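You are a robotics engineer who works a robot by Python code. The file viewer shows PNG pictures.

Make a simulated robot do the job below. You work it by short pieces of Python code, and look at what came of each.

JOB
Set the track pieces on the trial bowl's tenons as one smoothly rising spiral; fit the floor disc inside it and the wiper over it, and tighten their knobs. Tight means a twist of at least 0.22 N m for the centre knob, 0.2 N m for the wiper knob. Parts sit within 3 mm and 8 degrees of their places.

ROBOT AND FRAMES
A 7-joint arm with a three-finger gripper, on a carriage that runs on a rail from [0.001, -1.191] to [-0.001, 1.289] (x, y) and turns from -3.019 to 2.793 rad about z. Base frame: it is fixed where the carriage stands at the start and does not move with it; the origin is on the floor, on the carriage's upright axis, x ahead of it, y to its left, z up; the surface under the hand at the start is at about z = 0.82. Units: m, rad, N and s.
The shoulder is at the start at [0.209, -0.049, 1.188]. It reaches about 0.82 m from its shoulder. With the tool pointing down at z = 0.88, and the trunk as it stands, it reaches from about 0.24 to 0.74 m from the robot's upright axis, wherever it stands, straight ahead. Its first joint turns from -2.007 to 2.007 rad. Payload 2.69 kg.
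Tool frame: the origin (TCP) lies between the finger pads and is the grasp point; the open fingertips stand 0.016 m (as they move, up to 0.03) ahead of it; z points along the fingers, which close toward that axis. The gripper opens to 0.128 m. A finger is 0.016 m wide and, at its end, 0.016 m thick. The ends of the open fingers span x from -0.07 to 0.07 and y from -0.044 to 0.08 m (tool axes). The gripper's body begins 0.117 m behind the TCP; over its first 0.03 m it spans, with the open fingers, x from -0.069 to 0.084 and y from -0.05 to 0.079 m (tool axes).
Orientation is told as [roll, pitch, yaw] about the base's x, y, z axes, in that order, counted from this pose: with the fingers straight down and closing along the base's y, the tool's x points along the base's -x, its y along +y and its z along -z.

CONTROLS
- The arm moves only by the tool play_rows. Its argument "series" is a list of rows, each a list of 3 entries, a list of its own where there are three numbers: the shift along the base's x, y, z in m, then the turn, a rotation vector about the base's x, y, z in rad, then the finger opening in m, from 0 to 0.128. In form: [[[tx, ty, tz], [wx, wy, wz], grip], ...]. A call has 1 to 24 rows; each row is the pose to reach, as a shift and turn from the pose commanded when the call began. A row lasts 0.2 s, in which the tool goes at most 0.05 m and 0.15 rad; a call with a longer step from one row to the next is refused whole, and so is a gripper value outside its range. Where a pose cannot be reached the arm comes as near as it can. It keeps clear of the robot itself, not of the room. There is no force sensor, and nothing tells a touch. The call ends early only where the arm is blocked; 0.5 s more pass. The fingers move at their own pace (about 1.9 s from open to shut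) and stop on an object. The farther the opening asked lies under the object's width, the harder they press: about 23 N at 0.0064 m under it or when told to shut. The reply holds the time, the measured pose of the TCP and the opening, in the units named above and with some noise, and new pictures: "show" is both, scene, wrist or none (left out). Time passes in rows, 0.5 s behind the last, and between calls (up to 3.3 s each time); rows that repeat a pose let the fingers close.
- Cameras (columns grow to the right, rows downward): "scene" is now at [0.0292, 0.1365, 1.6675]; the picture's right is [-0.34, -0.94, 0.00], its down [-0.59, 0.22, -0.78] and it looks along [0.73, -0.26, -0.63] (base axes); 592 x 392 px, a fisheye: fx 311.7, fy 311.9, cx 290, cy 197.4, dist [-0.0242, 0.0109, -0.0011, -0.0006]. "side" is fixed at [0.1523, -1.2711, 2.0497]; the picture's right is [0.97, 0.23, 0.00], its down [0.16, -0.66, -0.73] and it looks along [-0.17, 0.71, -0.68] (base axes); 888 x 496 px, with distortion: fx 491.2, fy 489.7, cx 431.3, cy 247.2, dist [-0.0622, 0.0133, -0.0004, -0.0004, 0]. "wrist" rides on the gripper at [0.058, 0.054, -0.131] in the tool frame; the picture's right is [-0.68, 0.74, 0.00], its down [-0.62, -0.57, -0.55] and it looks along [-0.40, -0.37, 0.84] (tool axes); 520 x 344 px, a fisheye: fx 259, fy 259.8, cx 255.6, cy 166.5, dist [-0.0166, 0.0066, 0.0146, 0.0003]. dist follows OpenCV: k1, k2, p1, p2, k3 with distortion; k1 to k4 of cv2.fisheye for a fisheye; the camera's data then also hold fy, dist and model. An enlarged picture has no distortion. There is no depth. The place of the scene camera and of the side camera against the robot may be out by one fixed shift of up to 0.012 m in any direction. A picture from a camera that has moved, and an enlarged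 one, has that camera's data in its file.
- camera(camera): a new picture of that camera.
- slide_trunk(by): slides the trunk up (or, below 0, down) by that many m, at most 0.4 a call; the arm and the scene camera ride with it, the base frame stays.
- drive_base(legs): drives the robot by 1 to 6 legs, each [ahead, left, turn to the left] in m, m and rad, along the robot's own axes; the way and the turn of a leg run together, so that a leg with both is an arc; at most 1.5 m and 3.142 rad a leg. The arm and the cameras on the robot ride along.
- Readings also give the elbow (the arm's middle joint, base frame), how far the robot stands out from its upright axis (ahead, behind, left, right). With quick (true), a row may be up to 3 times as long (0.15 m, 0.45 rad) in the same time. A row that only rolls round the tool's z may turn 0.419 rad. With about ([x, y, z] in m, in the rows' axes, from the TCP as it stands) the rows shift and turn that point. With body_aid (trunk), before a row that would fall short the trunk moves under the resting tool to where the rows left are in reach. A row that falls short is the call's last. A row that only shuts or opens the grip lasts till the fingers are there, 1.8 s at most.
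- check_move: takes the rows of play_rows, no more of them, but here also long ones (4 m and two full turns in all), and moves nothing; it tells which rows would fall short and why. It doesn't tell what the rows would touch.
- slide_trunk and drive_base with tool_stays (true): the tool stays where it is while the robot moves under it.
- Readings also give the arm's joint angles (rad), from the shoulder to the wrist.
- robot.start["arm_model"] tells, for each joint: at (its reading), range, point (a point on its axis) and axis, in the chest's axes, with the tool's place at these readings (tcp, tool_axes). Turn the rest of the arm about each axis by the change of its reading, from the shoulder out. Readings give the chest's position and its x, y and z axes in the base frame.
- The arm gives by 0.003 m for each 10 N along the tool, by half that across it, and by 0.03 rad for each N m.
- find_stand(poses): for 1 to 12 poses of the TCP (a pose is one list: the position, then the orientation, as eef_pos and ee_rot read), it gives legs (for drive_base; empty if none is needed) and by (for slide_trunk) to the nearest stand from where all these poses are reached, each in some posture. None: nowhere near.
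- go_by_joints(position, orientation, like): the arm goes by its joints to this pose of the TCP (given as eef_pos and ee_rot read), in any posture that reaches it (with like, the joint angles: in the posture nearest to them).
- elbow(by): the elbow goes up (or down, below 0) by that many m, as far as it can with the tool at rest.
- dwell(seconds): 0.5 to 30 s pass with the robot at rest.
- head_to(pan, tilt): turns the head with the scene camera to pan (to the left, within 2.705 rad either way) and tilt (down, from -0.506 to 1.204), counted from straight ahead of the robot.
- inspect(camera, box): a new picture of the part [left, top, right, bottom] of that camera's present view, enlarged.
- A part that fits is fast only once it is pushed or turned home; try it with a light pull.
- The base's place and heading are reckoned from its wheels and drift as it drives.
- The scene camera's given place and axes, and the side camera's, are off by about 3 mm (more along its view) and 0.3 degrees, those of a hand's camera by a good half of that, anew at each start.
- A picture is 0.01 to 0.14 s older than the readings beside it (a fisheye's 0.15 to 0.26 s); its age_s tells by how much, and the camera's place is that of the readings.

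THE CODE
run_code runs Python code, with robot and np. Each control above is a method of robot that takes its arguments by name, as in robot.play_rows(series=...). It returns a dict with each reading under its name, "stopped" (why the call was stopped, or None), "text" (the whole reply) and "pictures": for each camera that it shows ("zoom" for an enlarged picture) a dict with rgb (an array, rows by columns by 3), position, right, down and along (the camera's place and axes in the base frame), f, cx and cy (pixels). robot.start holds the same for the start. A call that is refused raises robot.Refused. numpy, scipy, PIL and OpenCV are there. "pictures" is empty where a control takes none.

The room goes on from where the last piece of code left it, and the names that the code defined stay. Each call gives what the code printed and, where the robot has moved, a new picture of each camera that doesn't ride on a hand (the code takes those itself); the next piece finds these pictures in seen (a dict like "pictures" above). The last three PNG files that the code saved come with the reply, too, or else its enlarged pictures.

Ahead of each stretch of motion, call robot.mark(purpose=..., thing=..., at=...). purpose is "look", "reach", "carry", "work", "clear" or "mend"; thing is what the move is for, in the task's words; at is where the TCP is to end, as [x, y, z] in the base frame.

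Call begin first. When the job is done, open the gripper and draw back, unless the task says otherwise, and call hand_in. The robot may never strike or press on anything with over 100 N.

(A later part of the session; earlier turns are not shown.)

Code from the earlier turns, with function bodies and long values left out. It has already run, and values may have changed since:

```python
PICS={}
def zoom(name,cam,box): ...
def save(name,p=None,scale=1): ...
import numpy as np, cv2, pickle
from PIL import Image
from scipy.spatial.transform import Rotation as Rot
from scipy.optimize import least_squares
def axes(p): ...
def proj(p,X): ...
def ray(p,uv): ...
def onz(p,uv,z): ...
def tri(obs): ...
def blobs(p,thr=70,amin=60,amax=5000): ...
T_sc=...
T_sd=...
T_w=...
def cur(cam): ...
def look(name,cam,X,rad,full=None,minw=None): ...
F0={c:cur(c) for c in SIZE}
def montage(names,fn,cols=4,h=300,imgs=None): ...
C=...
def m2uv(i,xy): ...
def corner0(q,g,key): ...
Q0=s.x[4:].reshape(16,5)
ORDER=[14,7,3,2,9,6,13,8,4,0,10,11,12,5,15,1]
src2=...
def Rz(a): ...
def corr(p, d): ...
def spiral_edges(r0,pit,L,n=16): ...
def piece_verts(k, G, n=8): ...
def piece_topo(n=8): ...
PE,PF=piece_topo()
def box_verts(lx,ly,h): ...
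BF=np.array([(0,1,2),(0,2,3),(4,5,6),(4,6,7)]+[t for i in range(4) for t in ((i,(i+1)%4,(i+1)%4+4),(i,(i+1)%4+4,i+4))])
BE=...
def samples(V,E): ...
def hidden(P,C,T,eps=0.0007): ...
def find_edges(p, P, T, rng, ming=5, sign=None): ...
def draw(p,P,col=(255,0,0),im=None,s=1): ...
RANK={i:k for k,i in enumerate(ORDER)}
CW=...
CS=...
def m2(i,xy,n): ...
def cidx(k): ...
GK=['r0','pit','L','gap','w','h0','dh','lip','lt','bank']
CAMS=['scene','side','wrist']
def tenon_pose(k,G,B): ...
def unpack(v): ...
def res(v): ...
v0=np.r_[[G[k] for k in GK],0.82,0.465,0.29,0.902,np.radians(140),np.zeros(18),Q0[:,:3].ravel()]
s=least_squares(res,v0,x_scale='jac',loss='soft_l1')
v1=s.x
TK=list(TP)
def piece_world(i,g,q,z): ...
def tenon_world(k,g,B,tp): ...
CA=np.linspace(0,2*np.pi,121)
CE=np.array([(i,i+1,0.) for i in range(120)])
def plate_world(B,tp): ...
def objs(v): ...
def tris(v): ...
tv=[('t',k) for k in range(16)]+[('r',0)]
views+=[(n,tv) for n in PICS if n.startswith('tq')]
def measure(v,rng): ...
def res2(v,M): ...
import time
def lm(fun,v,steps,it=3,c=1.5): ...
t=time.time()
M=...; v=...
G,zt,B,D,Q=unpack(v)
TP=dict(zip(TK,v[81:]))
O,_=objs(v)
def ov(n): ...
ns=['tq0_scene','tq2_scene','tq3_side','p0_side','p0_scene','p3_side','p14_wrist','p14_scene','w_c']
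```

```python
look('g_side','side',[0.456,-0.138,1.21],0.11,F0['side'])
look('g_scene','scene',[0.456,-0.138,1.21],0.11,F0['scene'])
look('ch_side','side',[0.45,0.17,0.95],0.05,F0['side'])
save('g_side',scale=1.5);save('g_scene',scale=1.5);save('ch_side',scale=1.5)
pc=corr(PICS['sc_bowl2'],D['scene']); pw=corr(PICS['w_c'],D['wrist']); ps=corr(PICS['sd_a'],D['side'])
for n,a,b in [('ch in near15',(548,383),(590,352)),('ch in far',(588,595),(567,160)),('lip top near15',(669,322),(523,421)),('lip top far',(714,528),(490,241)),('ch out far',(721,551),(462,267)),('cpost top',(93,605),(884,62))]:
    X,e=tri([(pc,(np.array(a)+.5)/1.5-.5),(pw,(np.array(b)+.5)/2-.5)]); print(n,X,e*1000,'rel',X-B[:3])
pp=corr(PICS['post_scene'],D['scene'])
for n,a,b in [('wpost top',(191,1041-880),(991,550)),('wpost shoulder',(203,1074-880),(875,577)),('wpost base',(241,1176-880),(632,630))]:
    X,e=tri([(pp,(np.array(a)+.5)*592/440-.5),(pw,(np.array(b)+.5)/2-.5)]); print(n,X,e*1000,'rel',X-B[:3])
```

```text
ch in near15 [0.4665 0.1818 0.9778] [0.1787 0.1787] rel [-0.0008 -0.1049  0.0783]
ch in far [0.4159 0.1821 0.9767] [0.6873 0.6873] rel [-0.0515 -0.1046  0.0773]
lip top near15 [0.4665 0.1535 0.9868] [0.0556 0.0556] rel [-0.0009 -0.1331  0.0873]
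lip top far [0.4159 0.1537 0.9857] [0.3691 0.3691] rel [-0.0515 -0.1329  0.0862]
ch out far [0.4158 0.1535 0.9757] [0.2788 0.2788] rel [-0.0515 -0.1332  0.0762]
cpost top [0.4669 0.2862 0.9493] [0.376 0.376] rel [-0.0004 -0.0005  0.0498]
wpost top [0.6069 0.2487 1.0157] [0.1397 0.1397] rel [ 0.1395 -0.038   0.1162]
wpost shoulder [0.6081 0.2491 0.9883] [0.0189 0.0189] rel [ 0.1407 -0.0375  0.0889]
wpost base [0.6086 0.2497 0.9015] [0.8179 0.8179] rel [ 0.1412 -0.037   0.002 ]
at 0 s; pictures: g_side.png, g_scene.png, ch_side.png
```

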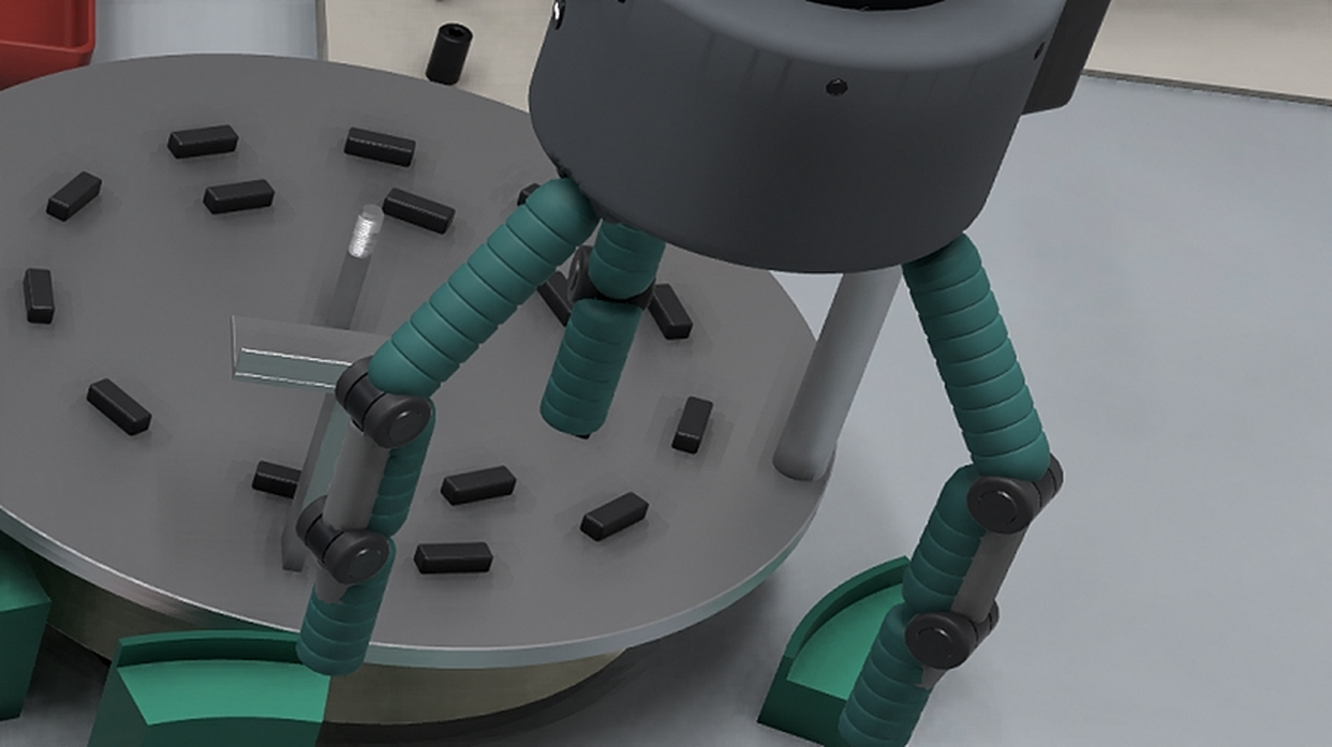

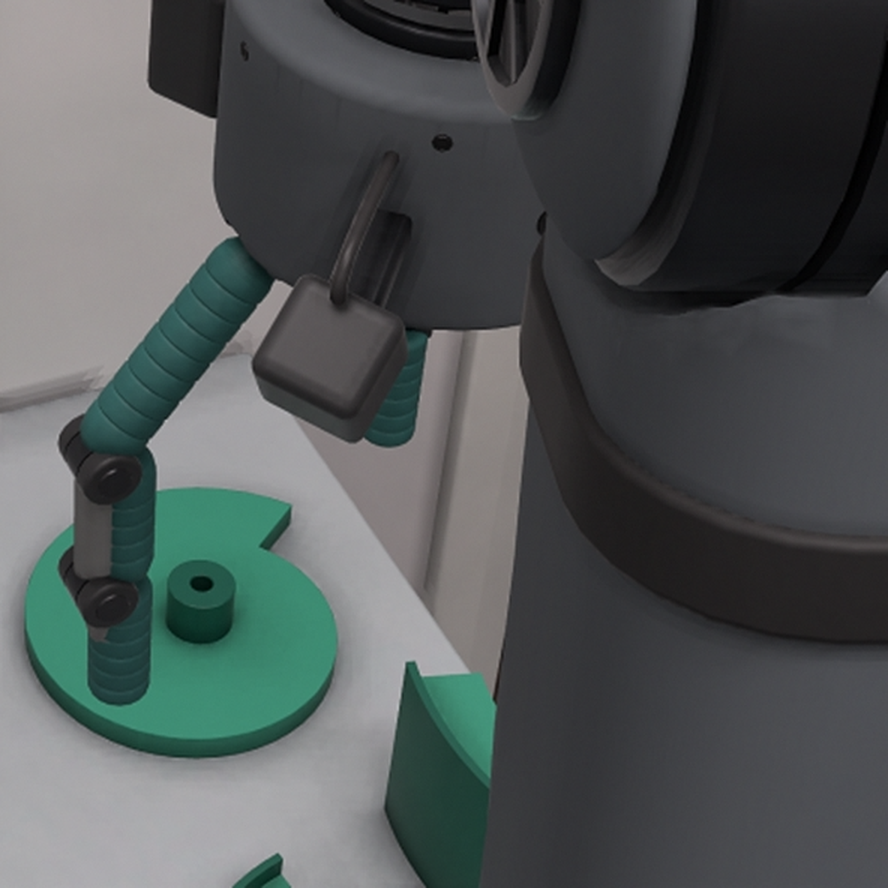

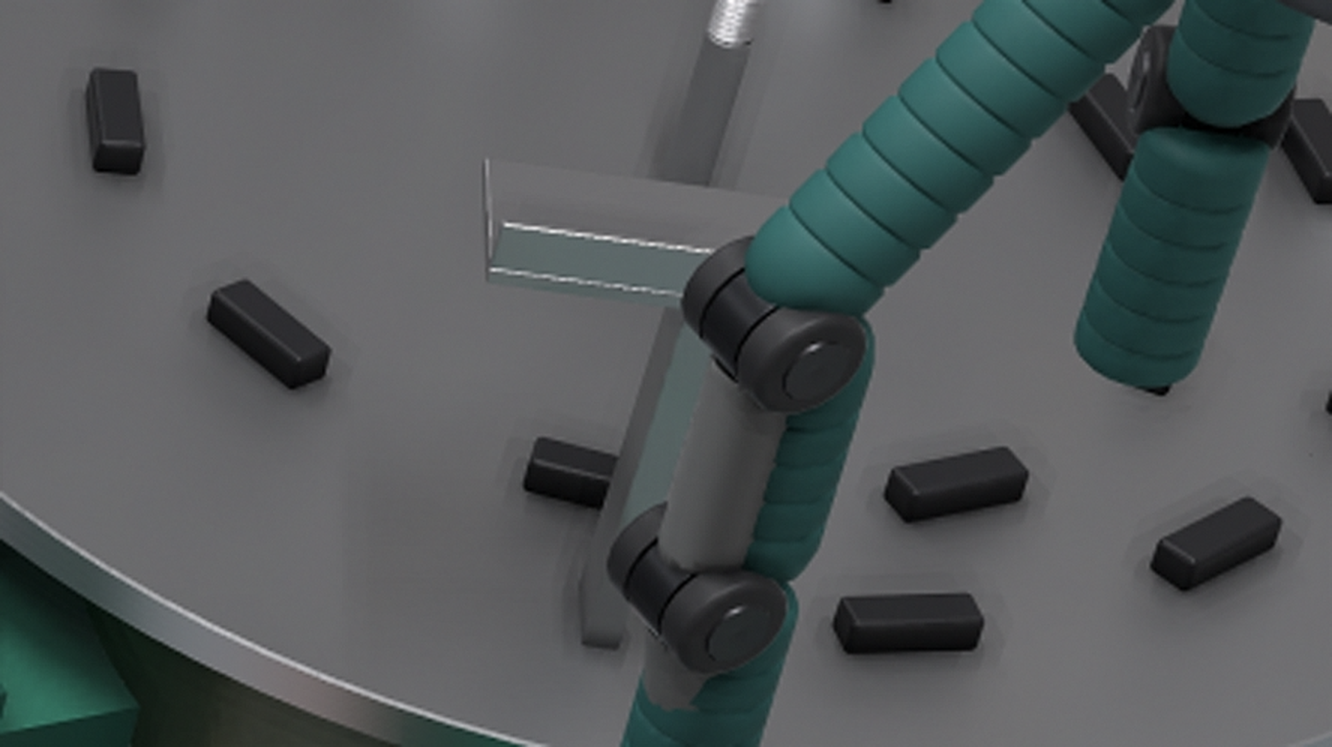

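```python
R0=np.diag([-1.,1,-1])
def rpy2R(e): return Rot.from_euler('xyz',e).as_matrix()@R0
def R2rpy(R): return Rot.from_matrix(R@R0).as_euler('xyz')
st=robot.start; Pt=np.array(st['eef_pos']); Rt=rpy2R(st['ee_rot'])
ps=corr(PICS['g_side'],D['side']); pc=corr(PICS['g_scene'],D['scene']); pw=corr(PICS['w0'],D['wrist'])
def tl(X): 
    t=Rt.T@(X-Pt); return t,np.hypot(t[0],t[1]).round(4),np.degrees(np.arctan2(t[1],t[0])).round(1)
f=lambda a,s:(np.array(a)+.5)/s-.5
def onplane(p,uv,ang,off):
    n=Rt@np.array([-np.sin(ang),np.cos(ang),0]); d=ray(p,uv); t=(off-(p['position']-Pt)@n)/(d@n); return p['position']+t*d
for n,a,b in [('A k1',(112,477),(875,210)),('A k2',(109,604),(762,146))]:
    X,e=tri([(pc,f(a,1.5)),(pw,f(b,2))]); print(n,tl(X),e*1000)
for n,a in [('B k1',(405,422)),('B k2',(357,556))]:
    print(n,tl(onplane(ps,f(a,1.5),np.radians(-30),-0.0095)))
for n,a in [('B tip',(331,652)),('B prox low',(408,365)),('B prox hi',(560,215))]:
    print(n,tl(onplane(ps,f(a,1.5),np.radians(-30),0)))
def circ(c,r,n=24): 
    a=np.linspace(0,2*np.pi,n,endpoint=False); return np.c_[c[0]+r*np.cos(a),c[1]+r*np.sin(a),np.full(n,c[2])]
pts=np.vstack([circ([0.07215*np.cos(a),0.07215*np.sin(a),z],0.008) for a in np.radians([90,210,330]) for z in (0.016,-0.016,-0.048)])
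W=pts@Rt.T+Pt
Image.fromarray(draw(ps,W,s=1.5)).save('a.png');Image.fromarray(draw(pc,W,s=1.5)).save('b.png');Image.fromarray(draw(pw,W,s=2)).save('c.png')
```

```text
A k1 (array([ 0.0062,  0.0827, -0.0687]), np.float64(0.0829), np.float64(85.7)) [0.0713 0.0713]
A k2 (array([ 0.0058,  0.0819, -0.0263]), np.float64(0.0821), np.float64(86.0)) [0.413 0.413]
B k1 (array([ 0.0639, -0.0479, -0.0706]), np.float64(0.0798), np.float64(-36.8))
B k2 (array([ 0.0651, -0.0485, -0.0303]), np.float64(0.0812), np.float64(-36.7))
B tip (array([ 0.061 , -0.0352,  0.0107]), np.float64(0.0704), np.float64(-30.0))
B prox low (array([ 0.0649, -0.0374, -0.079 ]), np.float64(0.0749), np.float64(-30.0))
B prox hi (array([ 0.0399, -0.023 , -0.1157]), np.float64(0.046), np.float64(-30.0))
at 0 s; pictures: a.png, b.png, c.png
```

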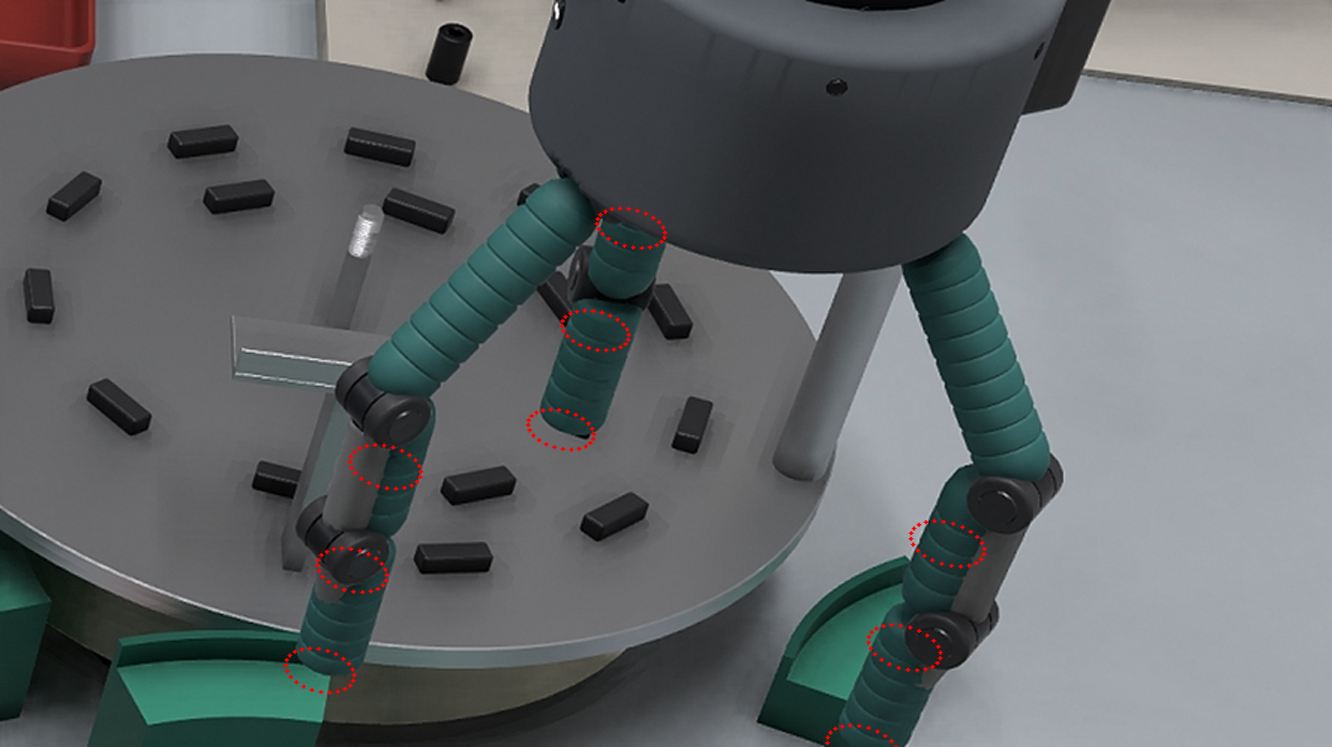

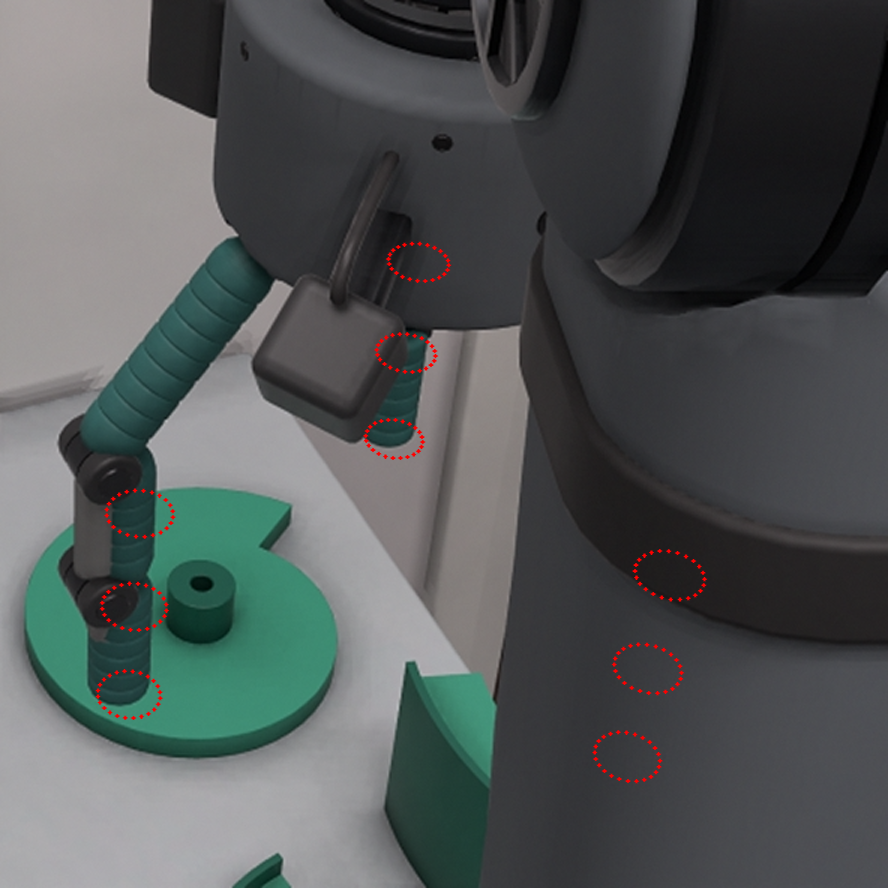

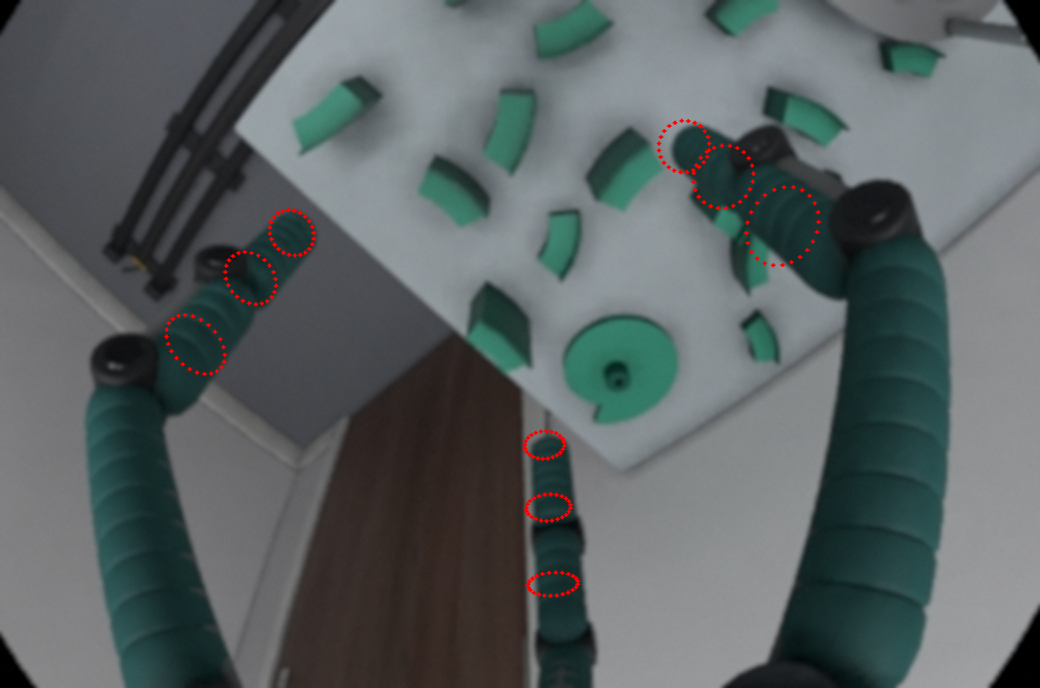

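```python
cs=lambda n:corr(PICS[n],D[PICS[n]['cam']])
def ms(x,y,col,row,n=440):  # montage pixel of a side tile
    s=n/498; off=(int(round(888*s))-n)//2
    return np.array([(x-col*n+off+.5)/s-.5,(y-row*n+.5)/s-.5])
def mc(x,y,col,row,n=440): return (np.array([x-col*n,y-row*n])+.5)*592/n-.5
print('kb top',tri([(cs('kb_side'),ms(1106,201,2,0)),(cs('kb_scene'),mc(229,634,0,1))]))
print('kr top',tri([(cs('kr_side'),ms(671,640,1,1)),(cs('kr_scene'),mc(1106,632,2,1))]))
print('disc hub top',tri([(cs('disc_side'),ms(1108,1041,2,2)),(cs('g_scene'),f((202,583),1.5)),(corr(PICS['w_b'],D['wrist']),f((465,688),2))]))
print('disc notch in',tri([(cs('disc_side'),ms(1203,1198,2,2)),(cs('g_scene'),f((261,547),1.5))]))
print('disc notch out',tri([(cs('disc_side'),ms(1274,1272,2,2)),(cs('g_scene'),f((291,504),1.5))]))
for n,a,b in [('wip c1',(322,187),(625,142)),('wip c2',(320,232),(664,127)),('wip c3',(218,219),(680,184)),('wip c4',(220,173),(642,199)),('tip1',(95,218),(722,252)),('tip2',(104,228),(726,242))]:
    print(n,tri([(cs('wip_side'),ms(*a,0,0)),(cs('wip_scene'),mc(*b,1,0))]))
src3='''
def tipz(r): return 0.030-0.066+np.sqrt(0.066**2-(r-0.0315)**2)
FA=np.radians([90,330,210])
def grip_spheres(r):
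    tz=tipz(r); S=[]
    for fi,a in enumerate(FA):
        e=np.array([np.cos(a),np.sin(a),0]); t=np.array([-np.sin(a),np.cos(a),0]); z=np.array([0,0,1.])
        for b in np.linspace(0,2*np.pi,8,endpoint=False): S.append(np.r_[e*(r+0.0045*np.cos(b))+t*0.0045*np.sin(b)+z*(tz-0.0035),0.0035,fi])
        for h in np.arange(0.008,0.086,0.004): S.append(np.r_[e*r+z*(tz-h),0.008,fi])
        for h in (0.044,0.086):
            for u in (-0.004,0.004): S.append(np.r_[e*(r+0.009)+t*u+z*(tz-h),0.007,3])
        for h in np.arange(0.036,0.086,0.005): S.append(np.r_[e*(r+0.008)+z*(tz-h),0.006,3])
        for u in np.linspace(0.1,1,8): S.append(np.r_[(e*(r+0.005)+z*(tz-0.086))*(1-u)+u*(e*0.037+z*-0.125),0.009,3])
    for zz in (-0.127,-0.15,-0.18):
        for b in np.linspace(0,2*np.pi,20,endpoint=False): S.append([0.045*np.cos(b),0.045*np.sin(b),zz,0.011,4])
    S.append([0.064,0.06,-0.14,0.024,4]); S.append([0,0,-0.14,0.025,4])
    return np.array(S)
def bx(*d):
    d=np.stack(d,-1); return np.linalg.norm(np.maximum(d,0),axis=-1)+np.minimum(d.max(-1),0)
def pinfo(k):
    th=spiral_edges(G['r0'],G['pit'],G['L']); b=G['pit']/(2*np.pi); tm=(th[k]+th[k+1])/2; rm=G['r0']+b*tm
    return rm,(th[k+1]-th[k])/2-G['gap']/rm/2,G['h0']+G['dh']*(k+.5),b
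def sd_piece(k,P):
    rm,ha,h,b=pinfo(k); x=P[...,0]+rm; y=P[...,1]; z=P[...,2]
    a=np.arctan2(y,x); r=np.hypot(x,y); ac=np.clip(a,-ha,ha)
    dr=r*np.cos(a-ac)-(rm-b*ac); dt=np.where(abs(a)-ha>np.pi/2,r,r*np.sin(abs(a)-ha)); hh=h-G['dh']*ac/(2*ha); w=G['w']/2
    return np.minimum(bx(abs(dr)-w,dt,np.maximum(z-hh,-z)),bx(abs(dr-w+G['lt']/2)-G['lt']/2,dt,np.maximum(z-hh-G['lip'],-z)))
def sd_cyl(P,c,r,z0,z1): return bx(np.hypot(P[...,0]-c[0],P[...,1]-c[1])-r,np.maximum(z0-P[...,2],P[...,2]-z1))
def sd_box(P,lo,hi): return bx(*[np.maximum(lo[i]-P[...,i],P[...,i]-hi[i]) for i in range(3)])
def T4(R,p):
    T=np.eye(4); T[:3,:3]=R; T[:3,3]=p; return T
def ap(T,P): return np.asarray(P)@T[:3,:3].T+T[:3,3]
inv=np.linalg.inv
def seat(k):
    X,a=tenon_pose(k,G,B); return T4(Rz(a),X)
def scene_sd(P,PP,skip=()):
    c=B[:3]; o={}
    o['table']=P[...,2]-zt
    o['plate']=sd_cyl(P,c,0.156,c[2]-0.007,c[2]); o['base']=sd_cyl(P,c,0.12,zt,c[2]-0.007)
    o['cpost']=sd_cyl(P,c,0.004,c[2],c[2]+0.05)
    w=c[:2]+[0.141,-0.0375]
    o['wpost']=np.minimum(sd_cyl(P,w,0.0085,c[2],c[2]+0.101),sd_cyl(P,w,0.003,c[2],c[2]+0.117))
    o['chute']=np.minimum(np.minimum(sd_box(P,c+[-0.052,-0.135,0.075],c+[-0.0005,-0.1045,0.079]),sd_box(P,c+[-0.052,-0.135,0.075],c+[-0.0005,-0.131,0.088])),sd_box(P,c+[-0.046,-0.136,0],c+[-0.03,-0.118,0.077]))
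    for k in range(16):
        if ('t',k) not in skip: o['t%d'%k]=sd_box(ap(inv(seat(k)),P),[-.004,-.011,0],[.004,.011,.006])
    for k,T in PP.items():
        if k not in skip: o['p%d'%k]=sd_piece(k,ap(inv(T),P))
    for n,(cc,r,h) in LOOSE.items():
        if n not in skip: o[n]=sd_cyl(P,cc,r,cc[2],cc[2]+h)
    return o
def clear(Ttool,r,PP,skip=(),n=3,extra=None):
    S=grip_spheres(r)
    if extra is not None: S=np.vstack([S,extra])
    o=scene_sd(ap(Ttool,S[:,:3]),PP,skip)
    return sorted([(round(float((d-S[:,3]).min())*1000,1),k) for k,d in o.items()])[:n]
def std_grasp(k,ztip,alpha=0.,single=2,tilt=0.,lean=0.):
    # tool pose in the piece's frame; tilt>0 leans the hand toward the low end (+y), lean>0 toward the outer side
    rm,ha,h,b=pinfo(k); Rc=np.hypot(rm,b); ri=Rc-G['w']/2-0.008; ro=Rc+G['w']/2+0.008
    r=(-3*ri+np.sqrt(9*ri*ri+12*(ro*ro-ri*ri)))/6; a=np.arctan2(b,rm)+alpha
    c=np.array([-rm+(ri+r)*np.cos(a),-b+(ri+r)*np.sin(a),0])
    psi=np.pi-(np.pi-FA[single])
    R=Rz(a)@Rot.from_rotvec([-tilt,lean,0]).as_matrix()@Rz(psi)@R0
    zc=min(h,ztip+0.008)
    return T4(R,c+[0,0,zc]-R[:,2]*(tipz(r)-(zc-ztip)/abs(R[2,2]))),r
'''
open('geo3.py','w').write(src3); exec(src3)
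```

```text
kb top (array([0.7037, 0.0768, 0.8413]), array([0.0003, 0.0003]))
kr top (array([0.7828, 0.0312, 0.8409]), array([0.0001, 0.0001]))
disc hub top (array([ 0.7339, -0.2298,  0.8548]), array([0.0001, 0.0004, 0.0005]))
disc notch in (array([ 0.7643, -0.2724,  0.8334]), array([0.0002, 0.0002]))
disc notch out (array([ 0.7833, -0.2964,  0.8324]), array([0.0009, 0.0009]))
wip c1 (array([0.3666, 0.0855, 0.835 ]), array([0.0003, 0.0003]))
wip c2 (array([0.3663, 0.066 , 0.836 ]), array([0.0003, 0.0003]))
wip c3 (array([0.3394, 0.0665, 0.8347]), array([0.0001, 0.0001]))
wip c4 (array([0.3393, 0.0852, 0.8349]), array([0., 0.]))
tip1 (array([0.3055, 0.0578, 0.8359]), array([0.0006, 0.0006]))
tip2 (array([0.3084, 0.0546, 0.8357]), array([0.0002, 0.0002]))
at 0 s; pictures: none, as the robot has not moved
```

```python
LOOSE={'kb':(np.array([0.7037,0.0768,zt]),0.019,0.02),'kr':(np.array([0.7828,0.0312,zt]),0.014,0.02),'disc':(np.array([0.7339,-0.2298,zt]),0.07,0.012),'hub':(np.array([0.7339,-0.2298,zt]),0.013,0.034),'wip':(np.array([0.345,0.072,zt]),0.03,0.014)}
PP0={RANK[i]:T4(Rz(Q[i,2]),[Q[i,0],Q[i,1],zt]) for i in range(16)}
def state(done): return {k:(seat(k) if k in done else PP0[k]) for k in range(16)}
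def ztip_for(k):
    h=pinfo(k)[2]; return max(0.003,h-0.018)
for k in range(16):
    Tg,r=std_grasp(k,ztip_for(k)); PP=state(range(k))
    print(k,'r',round(r,4),'pick',clear(PP0[k]@Tg,r+0.007,PP,skip=(k,)),'place',clear(seat(k)@Tg,r+0.005,PP,skip=(k,('t',k))))
```

```text
0 r 0.0283 pick [(3.0, 'table'), (12.1, 'p11'), (35.0, 'p6')] place [(2.9, 'plate'), (5.3, 't8'), (6.3, 't9')]
1 r 0.0283 pick [(3.0, 'table'), (38.1, 'p5'), (53.0, 'kr')] place [(-3.1, 't10'), (-3.1, 't11'), (2.9, 'plate')]
2 r 0.0284 pick [(-10.0, 'plate'), (-4.8, 'wpost'), (4.4, 'table')] place [(-1.6, 't11'), (-1.4, 't12'), (4.3, 'plate')]
3 r 0.0285 pick [(-7.9, 'plate'), (8.4, 'chute'), (8.6, 'table')] place [(3.8, 't14'), (4.4, 't13'), (6.9, 'p2')]
4 r 0.0285 pick [(6.0, 'p10'), (12.9, 'table'), (32.9, 'p7')] place [(6.6, 'p3'), (6.8, 't14'), (6.8, 't15')]
5 r 0.0286 pick [(2.5, 'p13'), (17.1, 'table'), (52.0, 'kr')] place [(-9.0, 'chute'), (6.4, 'p4'), (12.4, 't15')]
6 r 0.0286 pick [(17.8, 'p10'), (21.3, 'table'), (56.4, 'p12')] place [(5.5, 'chute'), (6.3, 'p5'), (21.2, 'plate')]
7 r 0.0287 pick [(25.5, 'table'), (55.1, 'p10'), (75.1, 'wip')] place [(6.1, 'p6'), (25.4, 'plate'), (32.4, 'base')]
8 r 0.0287 pick [(29.7, 'table'), (35.6, 'p13'), (50.3, 'wpost')] place [(5.9, 'p7'), (12.0, 'p0'), (29.6, 'plate')]
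9 r 0.0288 pick [(-10.5, 'plate'), (-7.3, 'base'), (2.3, 'p6')] place [(5.8, 'p8'), (11.2, 'p0'), (27.0, 'p1')]
10 r 0.0288 pick [(38.2, 'table'), (42.8, 'p11'), (72.5, 'p12')] place [(5.7, 'p9'), (12.4, 'p1'), (18.0, 'p0')]
11 r 0.0288 pick [(40.3, 'p13'), (42.4, 'table'), (126.2, 'p14')] place [(5.6, 'p10'), (13.6, 'p1'), (13.8, 'p2')]
12 r 0.0288 pick [(46.6, 'table'), (163.8, 'p14'), (243.4, 'wip')] place [(5.5, 'p11'), (14.8, 'p2'), (22.8, 'p3')]
13 r 0.0289 pick [(50.8, 'table'), (80.1, 'kb'), (121.1, 'kr')] place [(5.4, 'p12'), (12.8, 'wpost'), (16.0, 'p3')]
14 r 0.0289 pick [(55.0, 'table'), (56.7, 'disc'), (94.8, 'hub')] place [(5.3, 'p13'), (17.2, 'p4'), (18.2, 'p3')]
15 r 0.0289 pick [(-7.8, 'plate'), (7.7, 'chute'), (28.2, 'base')] place [(5.2, 'p14'), (6.4, 'chute'), (18.2, 'p4')]
at 0 s; pictures: none, as the robot has not moved
```

```python
src4='''
def pinch_grasp(k,ztip,end=1,delta=0.,single=2,tilt=0.,lean=0.):
    # side walls pinched delta toward the end (+1 low end, -1 high end); third finger beyond that end
    rm,ha,h,b=pinfo(k); Rc=np.hypot(rm,b); r=(G['w']+0.016)/np.sqrt(3); a=np.arctan2(b,rm)+end*delta/Rc
    c=np.array([-rm+Rc*np.cos(a),-b+Rc*np.sin(a),0])
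    R=Rz(a)@Rot.from_rotvec([-tilt,lean,0]).as_matrix()@Rz(FA[single]-np.pi+end*np.pi/2)@R0
    e=R@np.array([np.cos(FA[single]),np.sin(FA[single]),0])
    return T4(R,c+[0,0,ztip]+e*r/2-R[:,2]*tipz(r)),r
def end_grasp(k,ztip,dx=0.,single=2,lean=0.):
    rm,ha,h,b=pinfo(k); rr=rm+dx; y=rr*np.sin(ha)+0.008*np.cos(ha); x=rr*np.cos(ha)-0.008*np.sin(ha)-rm; r=y/np.sin(np.pi/3)
    R=Rot.from_rotvec([0,lean,0]).as_matrix()@Rz(FA[single])@R0
    e=R@np.array([np.cos(FA[single]),np.sin(FA[single]),0])
    return T4(R,np.array([x,0,ztip])+e*r/2-R[:,2]*tipz(r)),r
def sweep(T,r,PP,skip,dirv=None,L=0.08,n=3):
    dirv=-T[:3,2] if dirv is None else dirv
    S=grip_spheres(r); P=ap(T,S[:,:3])[None]+np.arange(0,L,0.008)[:,None,None]*dirv
    o=scene_sd(P,PP,skip)
    return sorted([(round(float((d-S[:,3]).min())*1000,1),k) for k,d in o.items()])[:n]
def fdist(k,Tg,r):
    S=grip_spheres(r); d=sd_piece(k,ap(Tg,S[:,:3]))-S[:,3]
    return np.array([d[S[:,4]==i].min() for i in range(4)]).round(4)*1000
'''
open('geo4.py','w').write(src4); exec(src4)
d2r=np.radians
print('rank2')
PP=state(range(2))
for delta in (0.01,0.015,0.02):
  for tilt in (0,-10,-20):
    for lean in (0,-5):
        Tg,r=pinch_grasp(2,0.009,-1,delta,tilt=d2r(tilt),lean=d2r(lean))
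        print(delta,tilt,lean,sweep(PP0[2]@Tg,r+0.004,PP,(2,)),'|',sweep(seat(2)@Tg,r+0.004,PP,(2,('t',2))),fdist(2,Tg,r))
print('rank3')
PP=state(range(3))
for al in (0,2,4):
  for tilt in (0,8,12,16):
        Tg,r=std_grasp(3,0.012,d2r(al),tilt=d2r(tilt))
        print(al,tilt,sweep(PP0[3]@Tg,r+0.005,PP,(3,)),'|',sweep(seat(3)@Tg,r+0.004,PP,(3,('t',3))),fdist(3,Tg,r))
print('rank5')
PP=state(range(4))
for dx in (0,0.004,-0.004):
  for zt_ in (0.015,0.02):
        Tg,r=end_grasp(5,zt_,dx)
        print(dx,zt_,r,sweep(PP0[5]@Tg,r+0.005,PP,(5,)),'|',sweep(seat(5)@Tg,r+0.004,PP,(5,('t',5))),fdist(5,Tg,r))
print('rank15')
PP=state(range(14))
for delta in (0.0,0.005,0.01):
        Tg,r=pinch_grasp(15,0.057,1,delta)
        print(delta,sweep(PP0[15]@Tg,r+0.004,PP,(15,)),'|',sweep(seat(15)@Tg,r+0.004,PP,(15,('t',15))),fdist(15,Tg,r))
print('rank9')
PP=state(range(8))
for delta in (0.005,0.01,0.015,0.02):
  for tilt in (35,45,55):
        Tg,r=pinch_grasp(9,0.04,1,delta,tilt=d2r(tilt))
        print(delta,tilt,sweep(PP0[9]@Tg,r+0.004,PP,(9,)),'|',sweep(seat(9)@Tg,r+0.004,PP,(9,('t',9))),fdist(9,Tg,r))
```

```text
rank2
0.01 0 0 [(-15.7, 'wpost'), (-8.7, 'plate'), (8.8, 'table')] | [(2.8, 't12'), (3.2, 't3'), (8.8, 'plate')] [ 0.   0.1 10.2 14. ]
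0.01 0 -5 [(-5.3, 'plate'), (-4.0, 'wpost'), (6.1, 'table')] | [(2.7, 't3'), (5.2, 't12'), (6.1, 'plate')] [-1.8  0.4 10.4 13.6]
0.01 -10 0 [(-6.7, 'wpost'), (-3.3, 'plate'), (0.4, 'table')] | [(-1.4, 't3'), (0.4, 'plate'), (2.4, 't12')] [ 0.   0.  10.5 13.9]
0.01 -10 -5 [(0.4, 'table'), (0.7, 'plate'), (3.6, 'wpost')] | [(-1.4, 't3'), (0.4, 'plate'), (4.8, 't12')] [-1.7  0.4 10.5 13.4]
0.01 -20 0 [(-8.7, 'wpost'), (-7.8, 'table'), (3.0, 'plate')] | [(-6.6, 'plate'), (-2.2, 't3'), (-0.8, 'base')] [ 0.1 -0.2  9.5 13.3]
0.01 -20 -5 [(-7.8, 'table'), (3.4, 'wpost'), (7.1, 'plate')] | [(-6.9, 'plate'), (-2.2, 't3'), (-0.8, 'base')] [-1.7  0.4  9.5 12.6]
0.015 0 0 [(-10.0, 'wpost'), (-6.2, 'plate'), (8.8, 'table')] | [(2.8, 't12'), (3.1, 't3'), (8.8, 'plate')] [ 0.   0.1 15.7 13.8]
0.015 0 -5 [(-2.0, 'plate'), (-1.8, 'wpost'), (6.1, 'table')] | [(2.8, 't3'), (5.1, 't12'), (6.1, 'plate')] [-1.8  0.4 15.9 13.3]
0.015 -10 0 [(-11.7, 'wpost'), (0.4, 'table'), (0.8, 'plate')] | [(-1.5, 't3'), (0.4, 'plate'), (2.4, 't12')] [ 0.   0.  15.9 13.6]
0.015 -10 -5 [(-0.8, 'wpost'), (0.4, 'table'), (4.8, 'plate')] | [(-1.5, 't3'), (0.4, 'plate'), (4.8, 't12')] [-1.7  0.4 15.9 13.1]
0.015 -20 0 [(-7.8, 'table'), (-4.1, 'wpost'), (8.0, 'plate')] | [(-6.6, 'plate'), (-1.5, 't3'), (-0.8, 'base')] [ 0.1 -0.2 14.9 13.1]
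0.015 -20 -5 [(-7.8, 'table'), (5.2, 'wpost'), (11.4, 'plate')] | [(-6.9, 'plate'), (-1.5, 't3'), (-0.8, 'base')] [-1.7  0.4 14.9 12.3]
0.02 0 0 [(-5.5, 'wpost'), (-2.0, 'plate'), (8.8, 'table')] | [(2.8, 't12'), (3.3, 't3'), (8.8, 'plate')] [ 0.   0.1 21.1 13.6]
0.02 0 -5 [(1.3, 'wpost'), (1.9, 'plate'), (6.1, 'table')] | [(3.0, 't3'), (5.2, 't12'), (6.1, 'plate')] [-1.8  0.4 21.2 13.1]
0.02 -10 0 [(-17.0, 'wpost'), (0.4, 'table'), (5.7, 'plate')] | [(-0.9, 't3'), (0.4, 'plate'), (3.2, 't12')] [ 0.   0.  21.3 13.4]
0.02 -10 -5 [(-4.4, 'wpost'), (0.4, 'table'), (9.4, 'plate')] | [(-0.9, 't3'), (0.4, 'plate'), (5.6, 't12')] [-1.8  0.4 21.3 12.9]
0.02 -20 0 [(-7.8, 'table'), (0.2, 'wpost'), (13.6, 'plate')] | [(-6.6, 'plate'), (-1.0, 't3'), (-0.8, 'base')] [ 0.1 -0.2 20.3 12.9]
0.02 -20 -5 [(-7.8, 'table'), (7.9, 'wpost'), (16.2, 'plate')] | [(-6.9, 'plate'), (-1.0, 't3'), (-0.8, 'base')] [-1.7  0.5 20.2 12.1]
rank3
0 0 [(-7.5, 'plate'), (8.5, 'chute'), (9.9, 'p15')] | [(6.8, 'p2'), (7.0, 't13'), (7.2, 't14')] [ 0.   0.   0.  11.5]
0 8 [(-2.3, 'plate'), (4.7, 'p15'), (7.3, 'table')] | [(3.8, 't13'), (6.1, 'p2'), (7.4, 'plate')] [-0.4 -0.2  0.  11.7]
0 12 [(0.3, 'plate'), (3.9, 'p15'), (5.0, 'table')] | [(2.2, 't13'), (5.1, 'plate'), (5.7, 'p2')] [-0.6 -0.3  0.  10.9]
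0 16 [(2.6, 'table'), (3.8, 'plate'), (3.9, 'p15')] | [(0.4, 't13'), (2.9, 'plate'), (5.5, 'p2')] [-0.7 -0.5  0.  10.4]
2 0 [(-6.1, 'plate'), (6.3, 'p15'), (11.5, 'chute')] | [(4.6, 'p2'), (9.0, 't13'), (9.3, 't14')] [ 0.   0.1  0.  11.6]
2 8 [(0.9, 'plate'), (3.1, 'p15'), (7.3, 'table')] | [(4.3, 'p2'), (6.1, 't13'), (7.4, 'plate')] [-0.4 -0.1  0.  11.8]
2 12 [(3.1, 'p15'), (3.9, 'plate'), (5.0, 'table')] | [(4.3, 'p2'), (4.7, 't13'), (5.1, 'plate')] [-0.6 -0.3  0.  11.1]
2 16 [(2.6, 'table'), (3.3, 'p15'), (6.9, 'plate')] | [(2.9, 'plate'), (3.4, 't13'), (4.3, 'p2')] [-0.7 -0.4  0.  10.7]
4 0 [(-2.5, 'plate'), (3.1, 'p15'), (12.0, 'table')] | [(3.2, 'p2'), (11.7, 't13'), (11.9, 'plate')] [ 0.   0.1  0.  11.7]
4 8 [(2.2, 'p15'), (4.3, 'plate'), (7.3, 'table')] | [(3.2, 'p2'), (7.4, 'plate'), (9.2, 't13')] [-0.4 -0.1  0.  12.3]
4 12 [(2.6, 'p15'), (5.0, 'table'), (7.5, 'plate')] | [(3.3, 'p2'), (5.1, 'plate'), (7.9, 't13')] [-0.6 -0.3  0.  11.9]
4 16 [(2.6, 'table'), (3.1, 'p15'), (10.1, 'plate')] | [(2.9, 'plate'), (3.2, 'p2'), (6.7, 't13')] [-0.7 -0.4  0.  11.8]
rank5
0 0.015 0.04210210258630271 [(11.6, 'kr'), (16.0, 'table'), (19.8, 'p13')] | [(-3.1, 'cpost'), (10.6, 't6'), (11.5, 't4')] [-0.   0.  47.8  9.7]
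0 0.02 0.04210210258630271 [(12.3, 'kr'), (19.8, 'p13'), (21.0, 'table')] | [(1.2, 'cpost'), (15.4, 't6'), (16.1, 't4')] [-0.   0.  47.8 11.9]
0.004 0.015 0.04360338731127585 [(12.7, 'kr'), (15.8, 'p13'), (16.1, 'table')] | [(-1.7, 'cpost'), (11.2, 't6'), (12.5, 't4')] [ 0.   0.  46.2  8.4]
0.004 0.02 0.04360338731127585 [(13.4, 'kr'), (15.8, 'p13'), (21.1, 'table')] | [(1.9, 'cpost'), (15.9, 't6'), (16.8, 'chute')] [ 0.   0.  46.2 10.8]
-0.004 0.015 0.04060081786132958 [(10.6, 'kr'), (15.9, 'table'), (23.7, 'p13')] | [(-4.1, 'cpost'), (10.2, 't6'), (10.9, 't4')] [-0.   0.  49.3 11.5]
-0.004 0.02 0.04060081786132958 [(11.3, 'kr'), (20.9, 'table'), (23.7, 'p13')] | [(0.7, 'cpost'), (15.0, 't6'), (15.5, 't4')] [-0.   0.  49.3 13.8]
rank15
0.0 [(-0.9, 'plate'), (5.3, 'chute'), (35.1, 'base')] | [(15.5, 'p4'), (16.3, 'p5'), (18.8, 'chute')] [ 0.   0.   1.6 10.4]
0.005 [(1.6, 'plate'), (6.4, 'chute'), (37.2, 'base')] | [(15.8, 'p4'), (17.8, 'p5'), (22.5, 'chute')] [ 0.   0.   6.8 10.6]
0.01 [(4.5, 'plate'), (8.7, 'chute'), (39.8, 'base')] | [(16.0, 'p4'), (20.0, 'p5'), (26.3, 'chute')] [ 0.   0.  12.  10.8]
rank9
0.005 35 [(-10.3, 'plate'), (2.4, 'base'), (2.7, 'p15')] | [(7.8, 't8'), (11.7, 'plate'), (15.3, 'p0')] [-0.3  0.1  2.5 14.3]
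0.005 45 [(-11.2, 'plate'), (2.8, 'p15'), (2.9, 'base')] | [(4.9, 'plate'), (5.5, 't8'), (11.9, 'base')] [-0.7  0.2 -0.9 13.2]
0.005 55 [(-9.2, 'plate'), (-0.9, 'table'), (1.4, 'p15')] | [(-0.9, 'plate'), (3.7, 't8'), (6.1, 'base')] [-1.5  0.2 -5.1 12.5]
0.01 35 [(-10.3, 'plate'), (-1.0, 'p15'), (4.4, 'base')] | [(6.4, 't8'), (10.6, 'p7'), (11.7, 'plate')] [-0.3  0.1  7.7 14.5]
0.01 45 [(-11.2, 'plate'), (-1.0, 'p15'), (4.9, 'base')] | [(2.1, 't8'), (4.9, 'plate'), (9.5, 'p7')] [-0.7  0.2  4.3 13.4]
0.01 55 [(-9.2, 'plate'), (-1.0, 'p15'), (-0.9, 'table')] | [(-0.9, 'plate'), (0.4, 't8'), (6.1, 'base')] [-1.4  0.2  0.  12.7]
0.015 35 [(-10.3, 'plate'), (-5.1, 'p15'), (3.3, 'chute')] | [(6.1, 'p7'), (6.5, 't8'), (11.7, 'plate')] [-0.3  0.1 12.8 14.7]
0.015 45 [(-10.9, 'plate'), (-5.5, 'p15'), (3.1, 'chute')] | [(-0.2, 't8'), (4.9, 'plate'), (5.4, 'p7')] [-0.7  0.2  9.4 13.9]
0.015 55 [(-9.2, 'plate'), (-5.4, 'p15'), (-0.9, 'table')] | [(-2.9, 't8'), (-0.9, 'plate'), (5.4, 'p7')] [-1.   0.2  5.1 14.4]
0.02 35 [(-10.3, 'plate'), (-9.7, 'p15'), (1.2, 'chute')] | [(1.7, 'p7'), (6.5, 't8'), (11.7, 'plate')] [-0.3  0.1 17.9 15.5]
0.02 45 [(-9.7, 'plate'), (-9.6, 'p15'), (1.4, 'chute')] | [(-0.2, 't8'), (1.6, 'p7'), (4.9, 'plate')] [-0.4  0.2 14.5 16.1]
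0.02 55 [(-9.6, 'p15'), (-8.8, 'plate'), (-0.9, 'table')] | [(-5.0, 't8'), (-0.9, 'plate'), (1.7, 'p7')] [-0.3  0.2 10.2 17.7]
at 0 s; pictures: none, as the robot has not moved
```

```python
src5='''
from scipy.interpolate import BSpline
def rv(R): return Rot.from_matrix(R).as_rotvec()
def rmat(w): return Rot.from_rotvec(w).as_matrix()
def meas(r): return T4(rpy2R(r['ee_rot']),r['eef_pos'])
def split(R):
    # R = tilt * Rz(psi) * R0
    u=-R[:,2]; ax=np.cross([0,0,1],u); s=np.linalg.norm(ax); w=ax/max(s,1e-12)*np.arctan2(s,u[2])
    M=rmat(-w)@R@R0; return w,np.arctan2(M[1,0],M[0,0])
def near(a,b): return b+(a-b+np.pi)%(2*np.pi)-np.pi
def sstep(s,a,b):
    t=np.clip((s-a)/max(b-a,1e-9),0,1); return t*t*(3-2*t)
def make_path(T0,T1,vias,psi0,psi1,rot=(0.1,0.9),N=240,tiltwin=None):
    C=np.array([T0[:3,3]]+list(vias)+[T1[:3,3]]); k=min(3,len(C)-1)
    kn=np.r_[np.zeros(k),np.linspace(0,1,len(C)-k+1),np.ones(k)]
    P=BSpline(kn,C,k)(np.linspace(0,1,2000)); s=np.r_[0,np.cumsum(np.linalg.norm(np.diff(P,axis=0),axis=1))]+np.linspace(0,1e-6,2000)
    u=np.linspace(0,1,N); P=np.stack([np.interp(u*s[-1],s,P[:,i]) for i in range(3)],1)
    w0,a0=split(T0[:3,:3]); w1,a1=split(T1[:3,:3]); a0=near(a0,psi0); a1=near(a1,psi1)
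    e=sstep(u,*rot); e2=sstep(u,*(tiltwin or rot))
    return [T4(rmat(w0+(w1-w0)*e2[i])@Rz(a0+(a1-a0)*e[i])@R0,P[i]) for i in range(N)],a1
def timing(Ts,vmax=0.22,wmax=0.70,acc=0.45,v_end=None,v_start=None,zone=0.025):
    P=np.array([T[:3,3] for T in Ts]); R=Rot.from_matrix(np.array([T[:3,:3] for T in Ts]))
    dp=np.linalg.norm(np.diff(P,axis=0),axis=1); dw=(R[1:]*R[:-1].inv()).magnitude()
    ds=np.maximum(np.maximum(dp,dw*vmax/wmax),1e-9); s=np.r_[0,np.cumsum(ds)]
    v=np.minimum(vmax,np.sqrt(2*acc*np.minimum(s,s[-1]-s))+0.004)
    if v_end: v=np.minimum(v,np.sqrt(v_end**2+2*acc*np.maximum(s[-1]-s-zone,0)))
    if v_start: v=np.minimum(v,np.sqrt(v_start**2+2*acc*np.maximum(s-zone,0)))
    t=np.r_[0,np.cumsum(ds/((v[1:]+v[:-1])/2))]; n=max(1,int(np.ceil(t[-1]/0.2)))
    x=np.interp(np.arange(1,n+1)*t[-1]/n,t,np.arange(len(Ts))); out=[]
    for xi in x:
        i=min(int(xi),len(Ts)-2); fr=xi-i
        out.append(T4(rmat(rv(Ts[i+1][:3,:3]@Ts[i][:3,:3].T)*fr)@Ts[i][:3,:3],P[i]+(P[i+1]-P[i])*fr))
    return out,x/(len(Ts)-1)
def rows_of(Ts,grips,T0):
    out=[]; prev=np.zeros(3)
    for T,g in zip(Ts,grips):
        w=rv(T[:3,:3]@T0[:3,:3].T); a=np.linalg.norm(w)
        if a>1e-6:
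            alt=w/a*(a-2*np.pi)
            if np.linalg.norm(alt-prev)<np.linalg.norm(w-prev): w=alt
        prev=w; out.append([[round(float(x),6) for x in T[:3,3]-T0[:3,3]],[round(float(x),6) for x in w],round(float(g),5)])
    return out
def play(Ts,grips,psi=None,**kw):
    if np.isscalar(grips): grips=[grips]*len(Ts)
    n=len(Ts); parts=int(np.ceil(n/24)); cut=np.linspace(0,n,parts+1).astype(int)
    for a,b in zip(cut[:-1],cut[1:]):
        r=robot.play_rows(series=rows_of(Ts[a:b],grips[a:b],ST['cmd']),**kw)
        for T in Ts[a:b]: ST['psi']=near(split(T[:3,:3])[1],ST['psi'])
        ST['cmd']=Ts[b-1].copy(); ST['grip']=grips[b-1]; ST['r']=r; LOG.append(r['text'])
        if r['stopped']:
            print('STOPPED',r['text']); raise RuntimeError('stopped')
    M=meas(r)
    print('t',r['time_s'],'rows',n,'err mm',((M[:3,3]-ST['cmd'][:3,3])*1000).round(2),'mrad',(rv(M[:3,:3]@ST['cmd'][:3,:3].T)*1000).round(1),'open',r['opening'],'q',r['joint angles'],'chest',r['chest position'][2])
    return r
def check(Ts,grip=0.05):
    idx=np.unique(np.linspace(0,len(Ts)-1,min(24,len(Ts))).round().astype(int))
    return robot.check_move(series=rows_of([Ts[i] for i in idx],[grip]*len(idx),ST['cmd']))['text']
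def piece_spheres(k,Tg):
    V=piece_verts(k,G,6); V=np.vstack([V,(V.reshape(-1,6,3)[:,[0,1,0]]+V.reshape(-1,6,3)[:,[5,2,1]]).reshape(-1,3)/2])
    P=ap(inv(Tg),V); return np.c_[P,np.zeros(len(P)),np.full(len(P),5)]
def path_clear(Ts,r,PP,skip=(),extra=None,n=4,step=3):
    rs=np.full(len(Ts),r) if np.isscalar(r) else np.asarray(r); Ps=[];Rs=[]; cache={}
    I=sorted(set(list(range(0,len(Ts),step))+[len(Ts)-1]))
    for i in I:
        key=round(float(rs[i]),4)
        if key not in cache:
            S=grip_spheres(key); cache[key]=S if extra is None else np.vstack([S,extra])
        S=cache[key]; Ps.append(ap(Ts[i],S[:,:3])); Rs.append(S[:,3])
    o=scene_sd(np.array(Ps),PP,skip); Rs=np.array(Rs)
    return sorted([(round(float((d-Rs).min())*1000,1),k,round(I[int((d-Rs).min(1).argmin())]/(len(Ts)-1),2)) for k,d in o.items()])[:n]
def op(r): return 2*(r-0.008)
def up(T,d,along=False):
    T=T.copy(); T[:3,3]+=(-T[:3,2]*d if along else np.array([0,0,d])); return T
def sh(T,d):
    T=T.copy(); T[:3,3]+=d; return T
'''
open('geo5.py','w').write(src5); exec(src5)
LOG=[]
ST=dict(cmd=T4(R0,[0.4565,-0.1378,1.1548]),psi=0.0,grip=0.128)
ST['cmd']=T4(R0,np.array(st['arm_model']['tcp'])+st['chest position']); print(ST['cmd'][:3,3])
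SEQ=[0,1,2,3,5,4,6,7,8,10,11,12,13,15,14,9]
def nominal(k,s):
    if k==1: return pinch_grasp(1,0.005,-1,0.005,s,tilt=d2r(17))
    if k==5: return end_grasp(5,0.022,0.002,s)
    if k==15: return pinch_grasp(15,0.057,1,0.009,s)
    if k==3: return std_grasp(3,0.012,d2r(3),s,tilt=d2r(12))
    return std_grasp(k,ztip_for(k),0,s)
def azim(T):
    p=T[:3,3]-0.28*T[:3,2]; return np.arctan2(p[1],p[0]-0.1)
def j7(T,psi): return -0.735-psi+azim(T)-np.arctan2(-0.138,0.356)
def options(k):
    o=[]
    for s in range(3):
        Tg,r=nominal(k,s); A=PP0[k]@Tg; Bp=seat(k)@Tg; a=split(A[:3,:3])[1]; b=split(Bp[:3,:3])[1]
        for m in (-1,0,1):
            for n in (-1,0,1):
                pa,pb=a+2*np.pi*m,b+2*np.pi*n
                if abs(j7(A,pa))<2.55 and abs(j7(Bp,pb))<2.55 and abs(pa-pb)<3.6: o.append((s,pa,pb))
    return o
def dp(seq,psi):
    best=[(0,psi,[])]
    for k in seq:
        best=[min(((c+abs(pa-p)**1.5+abs(pb-pa)**1.5+(0 if s==2 else 0.3),pb,h+[(k,s,pa,pb)]) for c,p,h in best),key=lambda x:x[0]) for s,pa,pb in options(k)]
    return min(best,key=lambda x:x[0])[2]
PLAN=dp(SEQ,0.)
for k,s,pa,pb in PLAN: print(k,s,np.degrees([pa,pb]).round())
k,s,pa,pb=PLAN[0]
Tg,r=nominal(0,s); Tp=PP0[0]@Tg; Th=up(Tp,0.05)
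Ts,_=make_path(ST['cmd'],Th,[Th[:3,3]+[0,0,0.12]],ST['psi'],pa,rot=(0,0.85))
print(path_clear(Ts,r+0.008,state([]))); rows,u=timing(Ts); print(len(rows)); print(check(rows))
```

```text
[ 0.4565 -0.1374  1.1548]
0 1 [ 6. 89.]
1 2 [15.  8.]
2 2 [  -6. -124.]
3 0 [-90.  76.]
5 2 [ 87. 109.]
4 0 [78. 32.]
6 2 [-54.  74.]
7 0 [ 90. -83.]
8 2 [-30.   1.]
10 1 [ 2. 53.]
11 2 [ 41. -99.]
12 1 [-40. -11.]
13 1 [  6. -42.]
15 2 [-137.   52.]
14 1 [ 62. -73.]
9 2 [ 44. -33.]
[(20.0, 'p11', 1.0), (30.0, 'p0', 1.0), (43.5, 'p6', 1.0), (53.1, 'table', 1.0)]
9
every row is in reach
at 0 s; pictures: scene, side
```

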